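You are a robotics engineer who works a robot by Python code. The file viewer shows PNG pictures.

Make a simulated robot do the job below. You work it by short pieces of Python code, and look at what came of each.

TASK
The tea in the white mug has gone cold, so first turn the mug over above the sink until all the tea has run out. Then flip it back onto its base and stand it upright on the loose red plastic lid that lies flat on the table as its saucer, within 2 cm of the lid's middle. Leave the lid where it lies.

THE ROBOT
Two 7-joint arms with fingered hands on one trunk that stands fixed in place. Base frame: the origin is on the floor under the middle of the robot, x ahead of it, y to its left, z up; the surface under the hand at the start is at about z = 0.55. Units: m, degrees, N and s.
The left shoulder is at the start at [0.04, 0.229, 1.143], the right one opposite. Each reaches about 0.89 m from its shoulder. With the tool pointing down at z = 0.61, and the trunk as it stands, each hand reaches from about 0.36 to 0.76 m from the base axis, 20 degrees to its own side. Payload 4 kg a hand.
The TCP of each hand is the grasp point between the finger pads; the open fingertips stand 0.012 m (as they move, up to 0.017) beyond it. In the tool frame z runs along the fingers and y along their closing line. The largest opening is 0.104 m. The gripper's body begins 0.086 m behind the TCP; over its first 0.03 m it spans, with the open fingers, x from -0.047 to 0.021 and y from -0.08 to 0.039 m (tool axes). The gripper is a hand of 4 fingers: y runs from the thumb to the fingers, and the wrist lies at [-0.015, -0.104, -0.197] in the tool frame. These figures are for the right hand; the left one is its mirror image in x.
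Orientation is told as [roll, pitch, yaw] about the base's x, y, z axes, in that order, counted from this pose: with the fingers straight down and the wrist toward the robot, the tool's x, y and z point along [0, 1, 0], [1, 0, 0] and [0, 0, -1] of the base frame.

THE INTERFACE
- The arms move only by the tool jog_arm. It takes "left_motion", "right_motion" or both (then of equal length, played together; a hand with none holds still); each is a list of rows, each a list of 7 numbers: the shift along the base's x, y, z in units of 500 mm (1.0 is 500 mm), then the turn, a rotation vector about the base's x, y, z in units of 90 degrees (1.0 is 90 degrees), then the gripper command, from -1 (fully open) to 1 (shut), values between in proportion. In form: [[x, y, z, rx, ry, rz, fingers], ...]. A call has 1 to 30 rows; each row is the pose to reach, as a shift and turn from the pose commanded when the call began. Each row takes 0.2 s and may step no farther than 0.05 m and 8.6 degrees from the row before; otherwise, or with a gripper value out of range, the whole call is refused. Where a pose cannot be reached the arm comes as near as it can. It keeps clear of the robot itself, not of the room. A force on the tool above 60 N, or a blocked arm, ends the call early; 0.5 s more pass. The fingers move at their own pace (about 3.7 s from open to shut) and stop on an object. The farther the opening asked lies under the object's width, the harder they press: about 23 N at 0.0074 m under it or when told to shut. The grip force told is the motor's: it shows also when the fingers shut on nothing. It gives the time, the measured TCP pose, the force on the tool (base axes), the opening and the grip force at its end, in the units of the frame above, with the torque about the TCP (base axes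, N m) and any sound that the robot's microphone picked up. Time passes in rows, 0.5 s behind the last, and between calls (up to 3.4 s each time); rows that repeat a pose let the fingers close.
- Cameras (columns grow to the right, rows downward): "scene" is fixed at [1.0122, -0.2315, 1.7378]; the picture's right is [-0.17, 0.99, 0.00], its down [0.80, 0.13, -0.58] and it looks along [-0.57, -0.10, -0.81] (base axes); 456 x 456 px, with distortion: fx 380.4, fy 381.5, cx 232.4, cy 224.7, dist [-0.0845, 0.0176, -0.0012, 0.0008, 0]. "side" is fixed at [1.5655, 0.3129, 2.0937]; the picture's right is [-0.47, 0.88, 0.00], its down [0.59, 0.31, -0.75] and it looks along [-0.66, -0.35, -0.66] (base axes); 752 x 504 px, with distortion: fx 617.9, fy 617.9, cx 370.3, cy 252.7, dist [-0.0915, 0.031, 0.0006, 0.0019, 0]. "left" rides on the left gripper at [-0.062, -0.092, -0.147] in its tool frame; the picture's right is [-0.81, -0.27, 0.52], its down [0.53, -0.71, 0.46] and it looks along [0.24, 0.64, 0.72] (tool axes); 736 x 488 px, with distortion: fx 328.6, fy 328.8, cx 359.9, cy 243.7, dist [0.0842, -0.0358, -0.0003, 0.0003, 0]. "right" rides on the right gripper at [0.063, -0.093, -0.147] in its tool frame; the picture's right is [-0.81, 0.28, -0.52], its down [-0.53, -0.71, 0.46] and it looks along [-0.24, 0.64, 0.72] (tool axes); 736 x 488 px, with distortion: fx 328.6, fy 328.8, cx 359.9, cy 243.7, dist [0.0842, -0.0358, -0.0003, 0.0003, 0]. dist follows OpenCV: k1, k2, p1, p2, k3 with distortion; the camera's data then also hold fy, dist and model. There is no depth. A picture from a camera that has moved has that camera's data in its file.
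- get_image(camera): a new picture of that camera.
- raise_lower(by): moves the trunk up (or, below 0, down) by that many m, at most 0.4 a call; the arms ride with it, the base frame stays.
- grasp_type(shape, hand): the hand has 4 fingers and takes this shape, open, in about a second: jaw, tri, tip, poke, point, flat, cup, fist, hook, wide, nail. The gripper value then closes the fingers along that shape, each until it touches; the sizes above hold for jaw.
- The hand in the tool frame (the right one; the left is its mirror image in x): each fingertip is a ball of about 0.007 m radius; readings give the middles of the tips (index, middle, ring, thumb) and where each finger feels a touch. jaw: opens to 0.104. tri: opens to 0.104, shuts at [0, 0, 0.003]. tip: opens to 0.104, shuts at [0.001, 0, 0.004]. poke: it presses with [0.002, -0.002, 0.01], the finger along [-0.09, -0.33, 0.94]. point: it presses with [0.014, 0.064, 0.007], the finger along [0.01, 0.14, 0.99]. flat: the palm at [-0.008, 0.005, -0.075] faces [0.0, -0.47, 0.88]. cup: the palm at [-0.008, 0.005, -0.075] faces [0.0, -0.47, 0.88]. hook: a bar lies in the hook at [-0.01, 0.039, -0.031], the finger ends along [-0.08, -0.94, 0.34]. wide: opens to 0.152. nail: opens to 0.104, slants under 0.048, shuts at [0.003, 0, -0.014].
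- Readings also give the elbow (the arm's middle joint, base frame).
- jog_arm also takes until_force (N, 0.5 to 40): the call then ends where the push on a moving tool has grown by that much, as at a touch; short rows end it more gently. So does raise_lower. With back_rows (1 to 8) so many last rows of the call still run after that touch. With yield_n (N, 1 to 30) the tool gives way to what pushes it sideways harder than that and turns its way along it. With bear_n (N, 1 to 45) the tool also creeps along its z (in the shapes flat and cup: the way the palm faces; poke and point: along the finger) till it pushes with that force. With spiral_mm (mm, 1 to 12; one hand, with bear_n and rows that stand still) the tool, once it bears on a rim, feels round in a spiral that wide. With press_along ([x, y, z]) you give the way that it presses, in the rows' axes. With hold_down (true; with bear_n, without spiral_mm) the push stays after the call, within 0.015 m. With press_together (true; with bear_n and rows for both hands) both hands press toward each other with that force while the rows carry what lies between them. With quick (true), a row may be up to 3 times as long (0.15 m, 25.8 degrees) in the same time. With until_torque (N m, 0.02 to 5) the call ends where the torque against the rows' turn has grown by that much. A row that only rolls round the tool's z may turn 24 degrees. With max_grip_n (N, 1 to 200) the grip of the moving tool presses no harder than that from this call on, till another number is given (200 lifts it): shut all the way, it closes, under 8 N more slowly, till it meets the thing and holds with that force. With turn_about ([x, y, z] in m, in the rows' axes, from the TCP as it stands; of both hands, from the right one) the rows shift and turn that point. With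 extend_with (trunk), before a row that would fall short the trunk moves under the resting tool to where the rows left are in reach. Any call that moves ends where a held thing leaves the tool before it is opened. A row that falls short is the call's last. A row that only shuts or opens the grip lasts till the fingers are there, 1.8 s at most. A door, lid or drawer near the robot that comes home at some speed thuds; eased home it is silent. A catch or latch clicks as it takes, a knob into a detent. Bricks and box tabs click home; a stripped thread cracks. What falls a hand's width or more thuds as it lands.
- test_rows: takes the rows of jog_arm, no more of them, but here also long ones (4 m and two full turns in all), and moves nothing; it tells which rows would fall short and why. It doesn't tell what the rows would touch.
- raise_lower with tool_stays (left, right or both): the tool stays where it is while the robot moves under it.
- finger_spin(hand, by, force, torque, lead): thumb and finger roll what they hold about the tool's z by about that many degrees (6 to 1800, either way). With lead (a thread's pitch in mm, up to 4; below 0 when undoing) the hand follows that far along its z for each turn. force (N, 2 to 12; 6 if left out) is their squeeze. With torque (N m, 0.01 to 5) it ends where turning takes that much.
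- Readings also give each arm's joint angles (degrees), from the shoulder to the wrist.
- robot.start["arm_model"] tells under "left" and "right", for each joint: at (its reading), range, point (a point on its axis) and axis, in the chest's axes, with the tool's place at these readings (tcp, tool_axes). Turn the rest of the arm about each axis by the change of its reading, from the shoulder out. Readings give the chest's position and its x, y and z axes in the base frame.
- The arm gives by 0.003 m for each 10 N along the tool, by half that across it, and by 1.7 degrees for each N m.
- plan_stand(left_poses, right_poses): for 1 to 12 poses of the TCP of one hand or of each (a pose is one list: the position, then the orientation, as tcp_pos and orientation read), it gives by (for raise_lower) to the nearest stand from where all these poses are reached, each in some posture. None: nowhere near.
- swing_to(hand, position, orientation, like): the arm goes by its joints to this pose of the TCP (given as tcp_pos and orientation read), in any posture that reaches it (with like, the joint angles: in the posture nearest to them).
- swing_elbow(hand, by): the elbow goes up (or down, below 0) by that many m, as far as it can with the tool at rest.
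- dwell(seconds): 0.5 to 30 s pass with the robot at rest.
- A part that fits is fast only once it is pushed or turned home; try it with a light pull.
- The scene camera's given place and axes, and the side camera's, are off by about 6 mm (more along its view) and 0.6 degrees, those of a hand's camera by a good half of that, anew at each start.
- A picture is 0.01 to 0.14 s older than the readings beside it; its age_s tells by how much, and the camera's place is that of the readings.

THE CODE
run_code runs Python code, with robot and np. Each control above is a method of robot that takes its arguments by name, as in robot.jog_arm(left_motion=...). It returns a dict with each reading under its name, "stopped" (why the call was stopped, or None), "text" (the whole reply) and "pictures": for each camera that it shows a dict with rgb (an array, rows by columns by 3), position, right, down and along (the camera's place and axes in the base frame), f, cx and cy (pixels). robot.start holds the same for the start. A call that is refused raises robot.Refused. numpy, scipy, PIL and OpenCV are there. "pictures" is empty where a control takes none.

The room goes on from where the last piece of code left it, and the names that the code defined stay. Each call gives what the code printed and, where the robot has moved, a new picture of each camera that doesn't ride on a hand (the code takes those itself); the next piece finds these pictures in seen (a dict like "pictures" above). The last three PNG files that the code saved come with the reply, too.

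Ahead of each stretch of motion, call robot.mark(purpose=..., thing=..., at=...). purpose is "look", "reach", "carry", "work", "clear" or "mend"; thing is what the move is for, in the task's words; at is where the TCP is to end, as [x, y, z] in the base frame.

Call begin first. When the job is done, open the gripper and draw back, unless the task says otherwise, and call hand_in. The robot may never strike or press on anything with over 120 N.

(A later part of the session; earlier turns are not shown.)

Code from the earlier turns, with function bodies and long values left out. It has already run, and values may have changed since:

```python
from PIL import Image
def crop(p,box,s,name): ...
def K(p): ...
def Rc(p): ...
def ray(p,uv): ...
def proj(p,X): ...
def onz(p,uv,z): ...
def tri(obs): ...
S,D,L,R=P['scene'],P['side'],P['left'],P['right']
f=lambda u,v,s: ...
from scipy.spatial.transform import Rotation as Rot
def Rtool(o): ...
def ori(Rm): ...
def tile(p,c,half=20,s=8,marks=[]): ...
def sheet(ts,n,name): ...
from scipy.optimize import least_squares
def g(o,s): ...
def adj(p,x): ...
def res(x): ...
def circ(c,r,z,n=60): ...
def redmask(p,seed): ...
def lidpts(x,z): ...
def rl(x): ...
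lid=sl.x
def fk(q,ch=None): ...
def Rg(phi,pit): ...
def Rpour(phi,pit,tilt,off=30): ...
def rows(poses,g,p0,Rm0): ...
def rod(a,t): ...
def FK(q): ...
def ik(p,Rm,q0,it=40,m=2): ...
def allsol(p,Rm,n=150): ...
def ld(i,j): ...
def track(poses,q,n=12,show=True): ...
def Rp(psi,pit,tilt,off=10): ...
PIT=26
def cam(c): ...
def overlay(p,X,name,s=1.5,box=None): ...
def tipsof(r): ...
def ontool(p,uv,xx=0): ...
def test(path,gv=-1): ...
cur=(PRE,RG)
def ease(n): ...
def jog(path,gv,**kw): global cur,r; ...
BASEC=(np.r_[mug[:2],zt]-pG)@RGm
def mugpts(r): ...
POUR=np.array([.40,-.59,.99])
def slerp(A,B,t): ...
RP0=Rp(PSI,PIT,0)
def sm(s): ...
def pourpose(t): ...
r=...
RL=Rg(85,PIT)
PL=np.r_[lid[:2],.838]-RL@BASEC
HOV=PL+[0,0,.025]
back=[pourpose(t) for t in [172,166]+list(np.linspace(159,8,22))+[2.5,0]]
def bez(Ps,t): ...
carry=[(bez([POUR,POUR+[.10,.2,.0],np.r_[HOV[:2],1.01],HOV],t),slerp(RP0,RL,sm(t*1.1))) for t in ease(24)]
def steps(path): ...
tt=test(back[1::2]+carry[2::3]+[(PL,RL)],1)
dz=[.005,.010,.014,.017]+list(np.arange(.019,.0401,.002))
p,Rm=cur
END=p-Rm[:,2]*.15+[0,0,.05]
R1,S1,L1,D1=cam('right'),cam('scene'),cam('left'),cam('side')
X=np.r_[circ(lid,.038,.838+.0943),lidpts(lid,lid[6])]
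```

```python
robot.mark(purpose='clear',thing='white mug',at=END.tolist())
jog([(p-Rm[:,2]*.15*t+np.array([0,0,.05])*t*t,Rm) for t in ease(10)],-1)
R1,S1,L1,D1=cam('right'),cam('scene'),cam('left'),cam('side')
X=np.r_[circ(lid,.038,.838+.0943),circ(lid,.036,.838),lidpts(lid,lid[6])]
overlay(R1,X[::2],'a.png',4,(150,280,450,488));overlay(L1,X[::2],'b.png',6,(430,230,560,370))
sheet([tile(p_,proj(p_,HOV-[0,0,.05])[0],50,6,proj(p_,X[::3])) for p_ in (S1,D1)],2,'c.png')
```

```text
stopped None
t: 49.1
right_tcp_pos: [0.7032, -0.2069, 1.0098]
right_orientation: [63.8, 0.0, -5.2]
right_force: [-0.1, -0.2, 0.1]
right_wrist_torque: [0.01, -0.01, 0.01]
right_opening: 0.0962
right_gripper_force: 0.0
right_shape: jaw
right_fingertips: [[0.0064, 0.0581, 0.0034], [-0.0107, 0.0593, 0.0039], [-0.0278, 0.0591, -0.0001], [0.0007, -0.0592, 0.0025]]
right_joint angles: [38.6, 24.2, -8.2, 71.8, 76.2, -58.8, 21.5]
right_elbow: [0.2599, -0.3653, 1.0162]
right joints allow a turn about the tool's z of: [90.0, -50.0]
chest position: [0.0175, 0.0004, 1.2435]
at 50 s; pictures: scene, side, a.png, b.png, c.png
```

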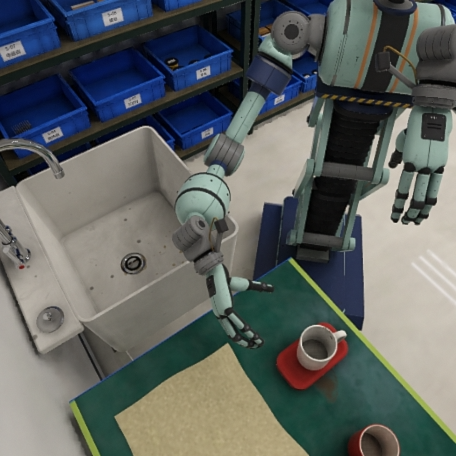

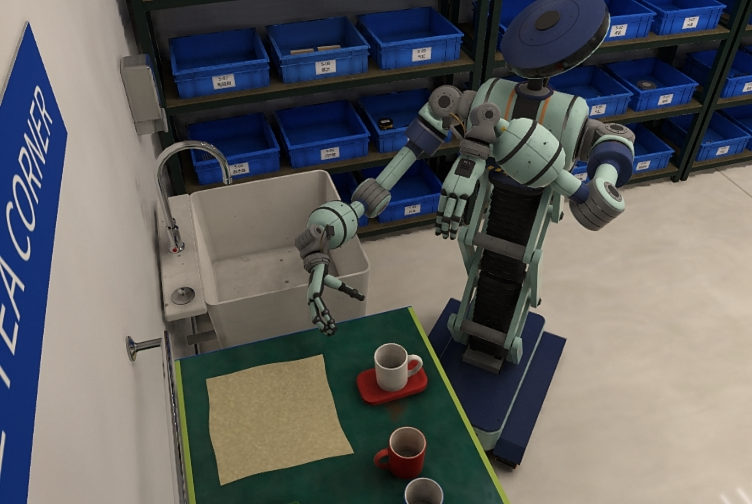

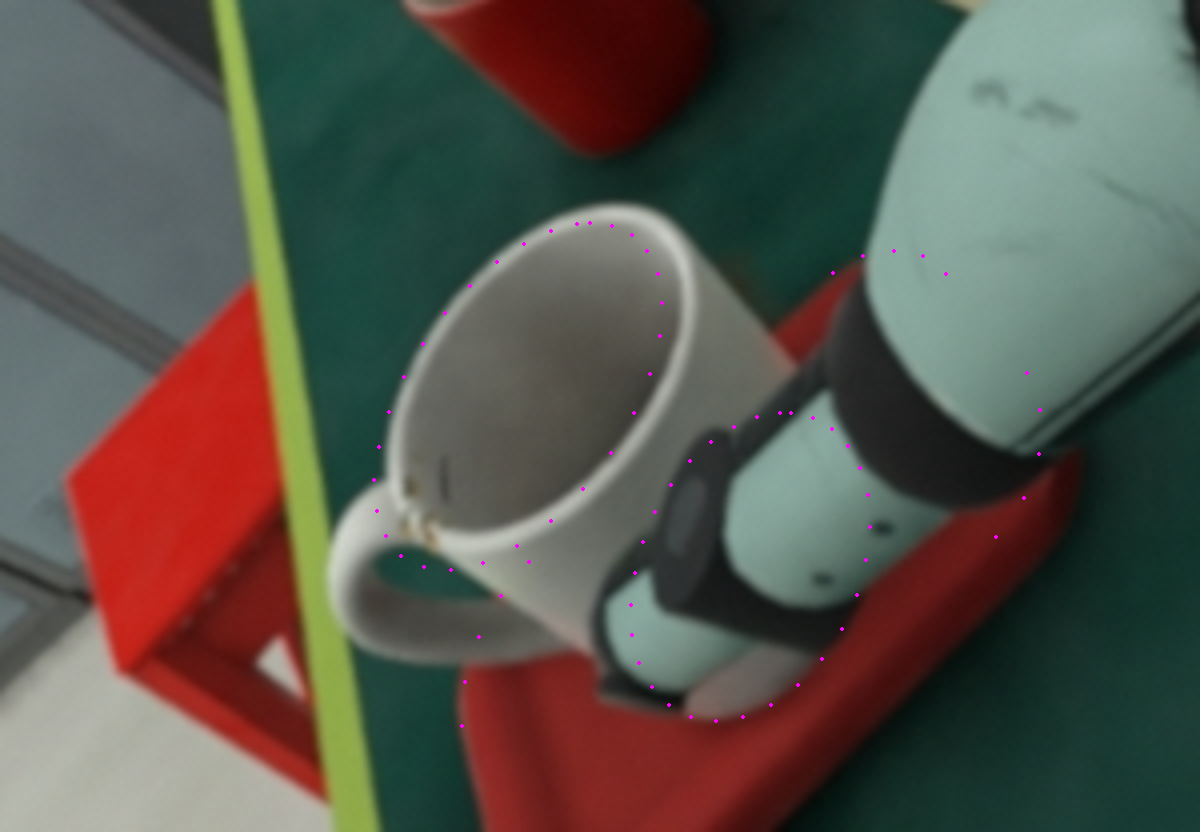

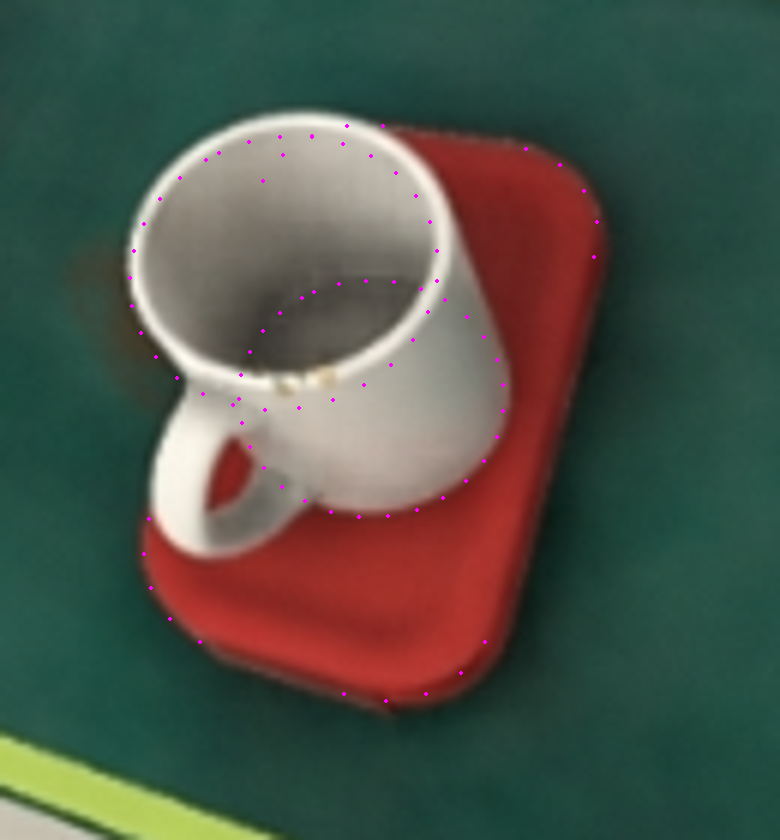

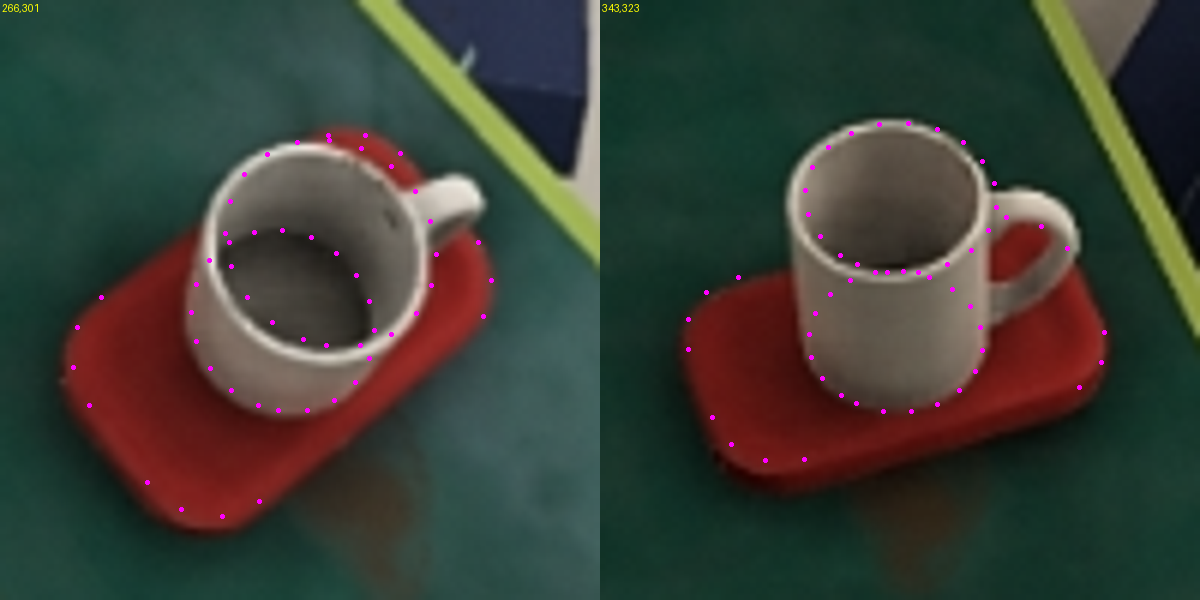

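```python
a=g((150,280),4);b=g((430,230),6);c=g((266,301),6);d=g((343,323),6)
obs=[(R1,[a(*q) for q in [(615,212),(675,245),(687,310),(660,410),(590,497),(480,542),(410,510),(395,450),(430,340),(520,250)]]),
(L1,[b(*q) for q in [(305,120),(400,153),(443,235),(415,315),(350,368),(260,382),(170,348),(136,270),(160,190),(230,135)]]),
(S1,[c(*q) for q in [(305,148),(390,182),(424,260),(395,333),(330,358),(250,325),(210,240),(240,170)]]),
(D1,[d(u-600,v) for u,v in [(888,124),(955,146),(984,200),(955,256),(890,277),(820,256),(792,200),(820,147)]])]
s=least_squares(lambda m:[np.linalg.norm(onz(p_,uv,m[2])[:2]-m[:2])-.0381 for p_,u in obs for uv in u],[.71,-.08,.93])
print('rim centre',s.x,'offset from lid middle',s.x[:2]-lid[:2],np.std(s.fun))
Image.fromarray(np.hstack([S['rgb'],S1['rgb']]).astype(np.uint8)).resize((1596,798),Image.BICUBIC).save('a.png')
```

```text
rim centre [ 0.7156 -0.0812  0.9316] offset from lid middle [ 0.0038 -0.0043] 0.0010587059698479717
at 50 s; pictures: a.png
```

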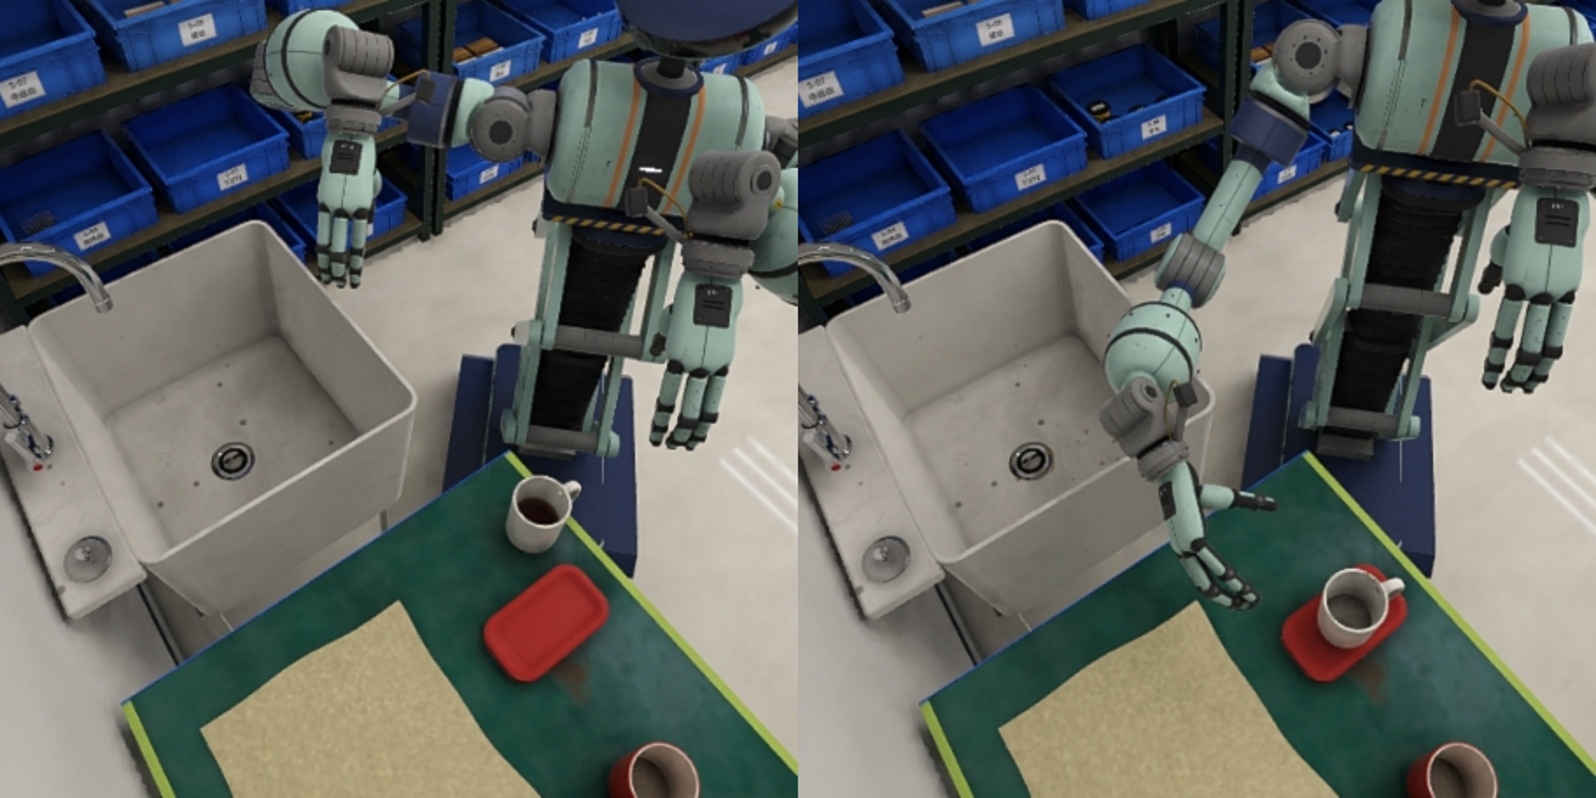

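Request:
hand_in()

```text
Handed in.
```

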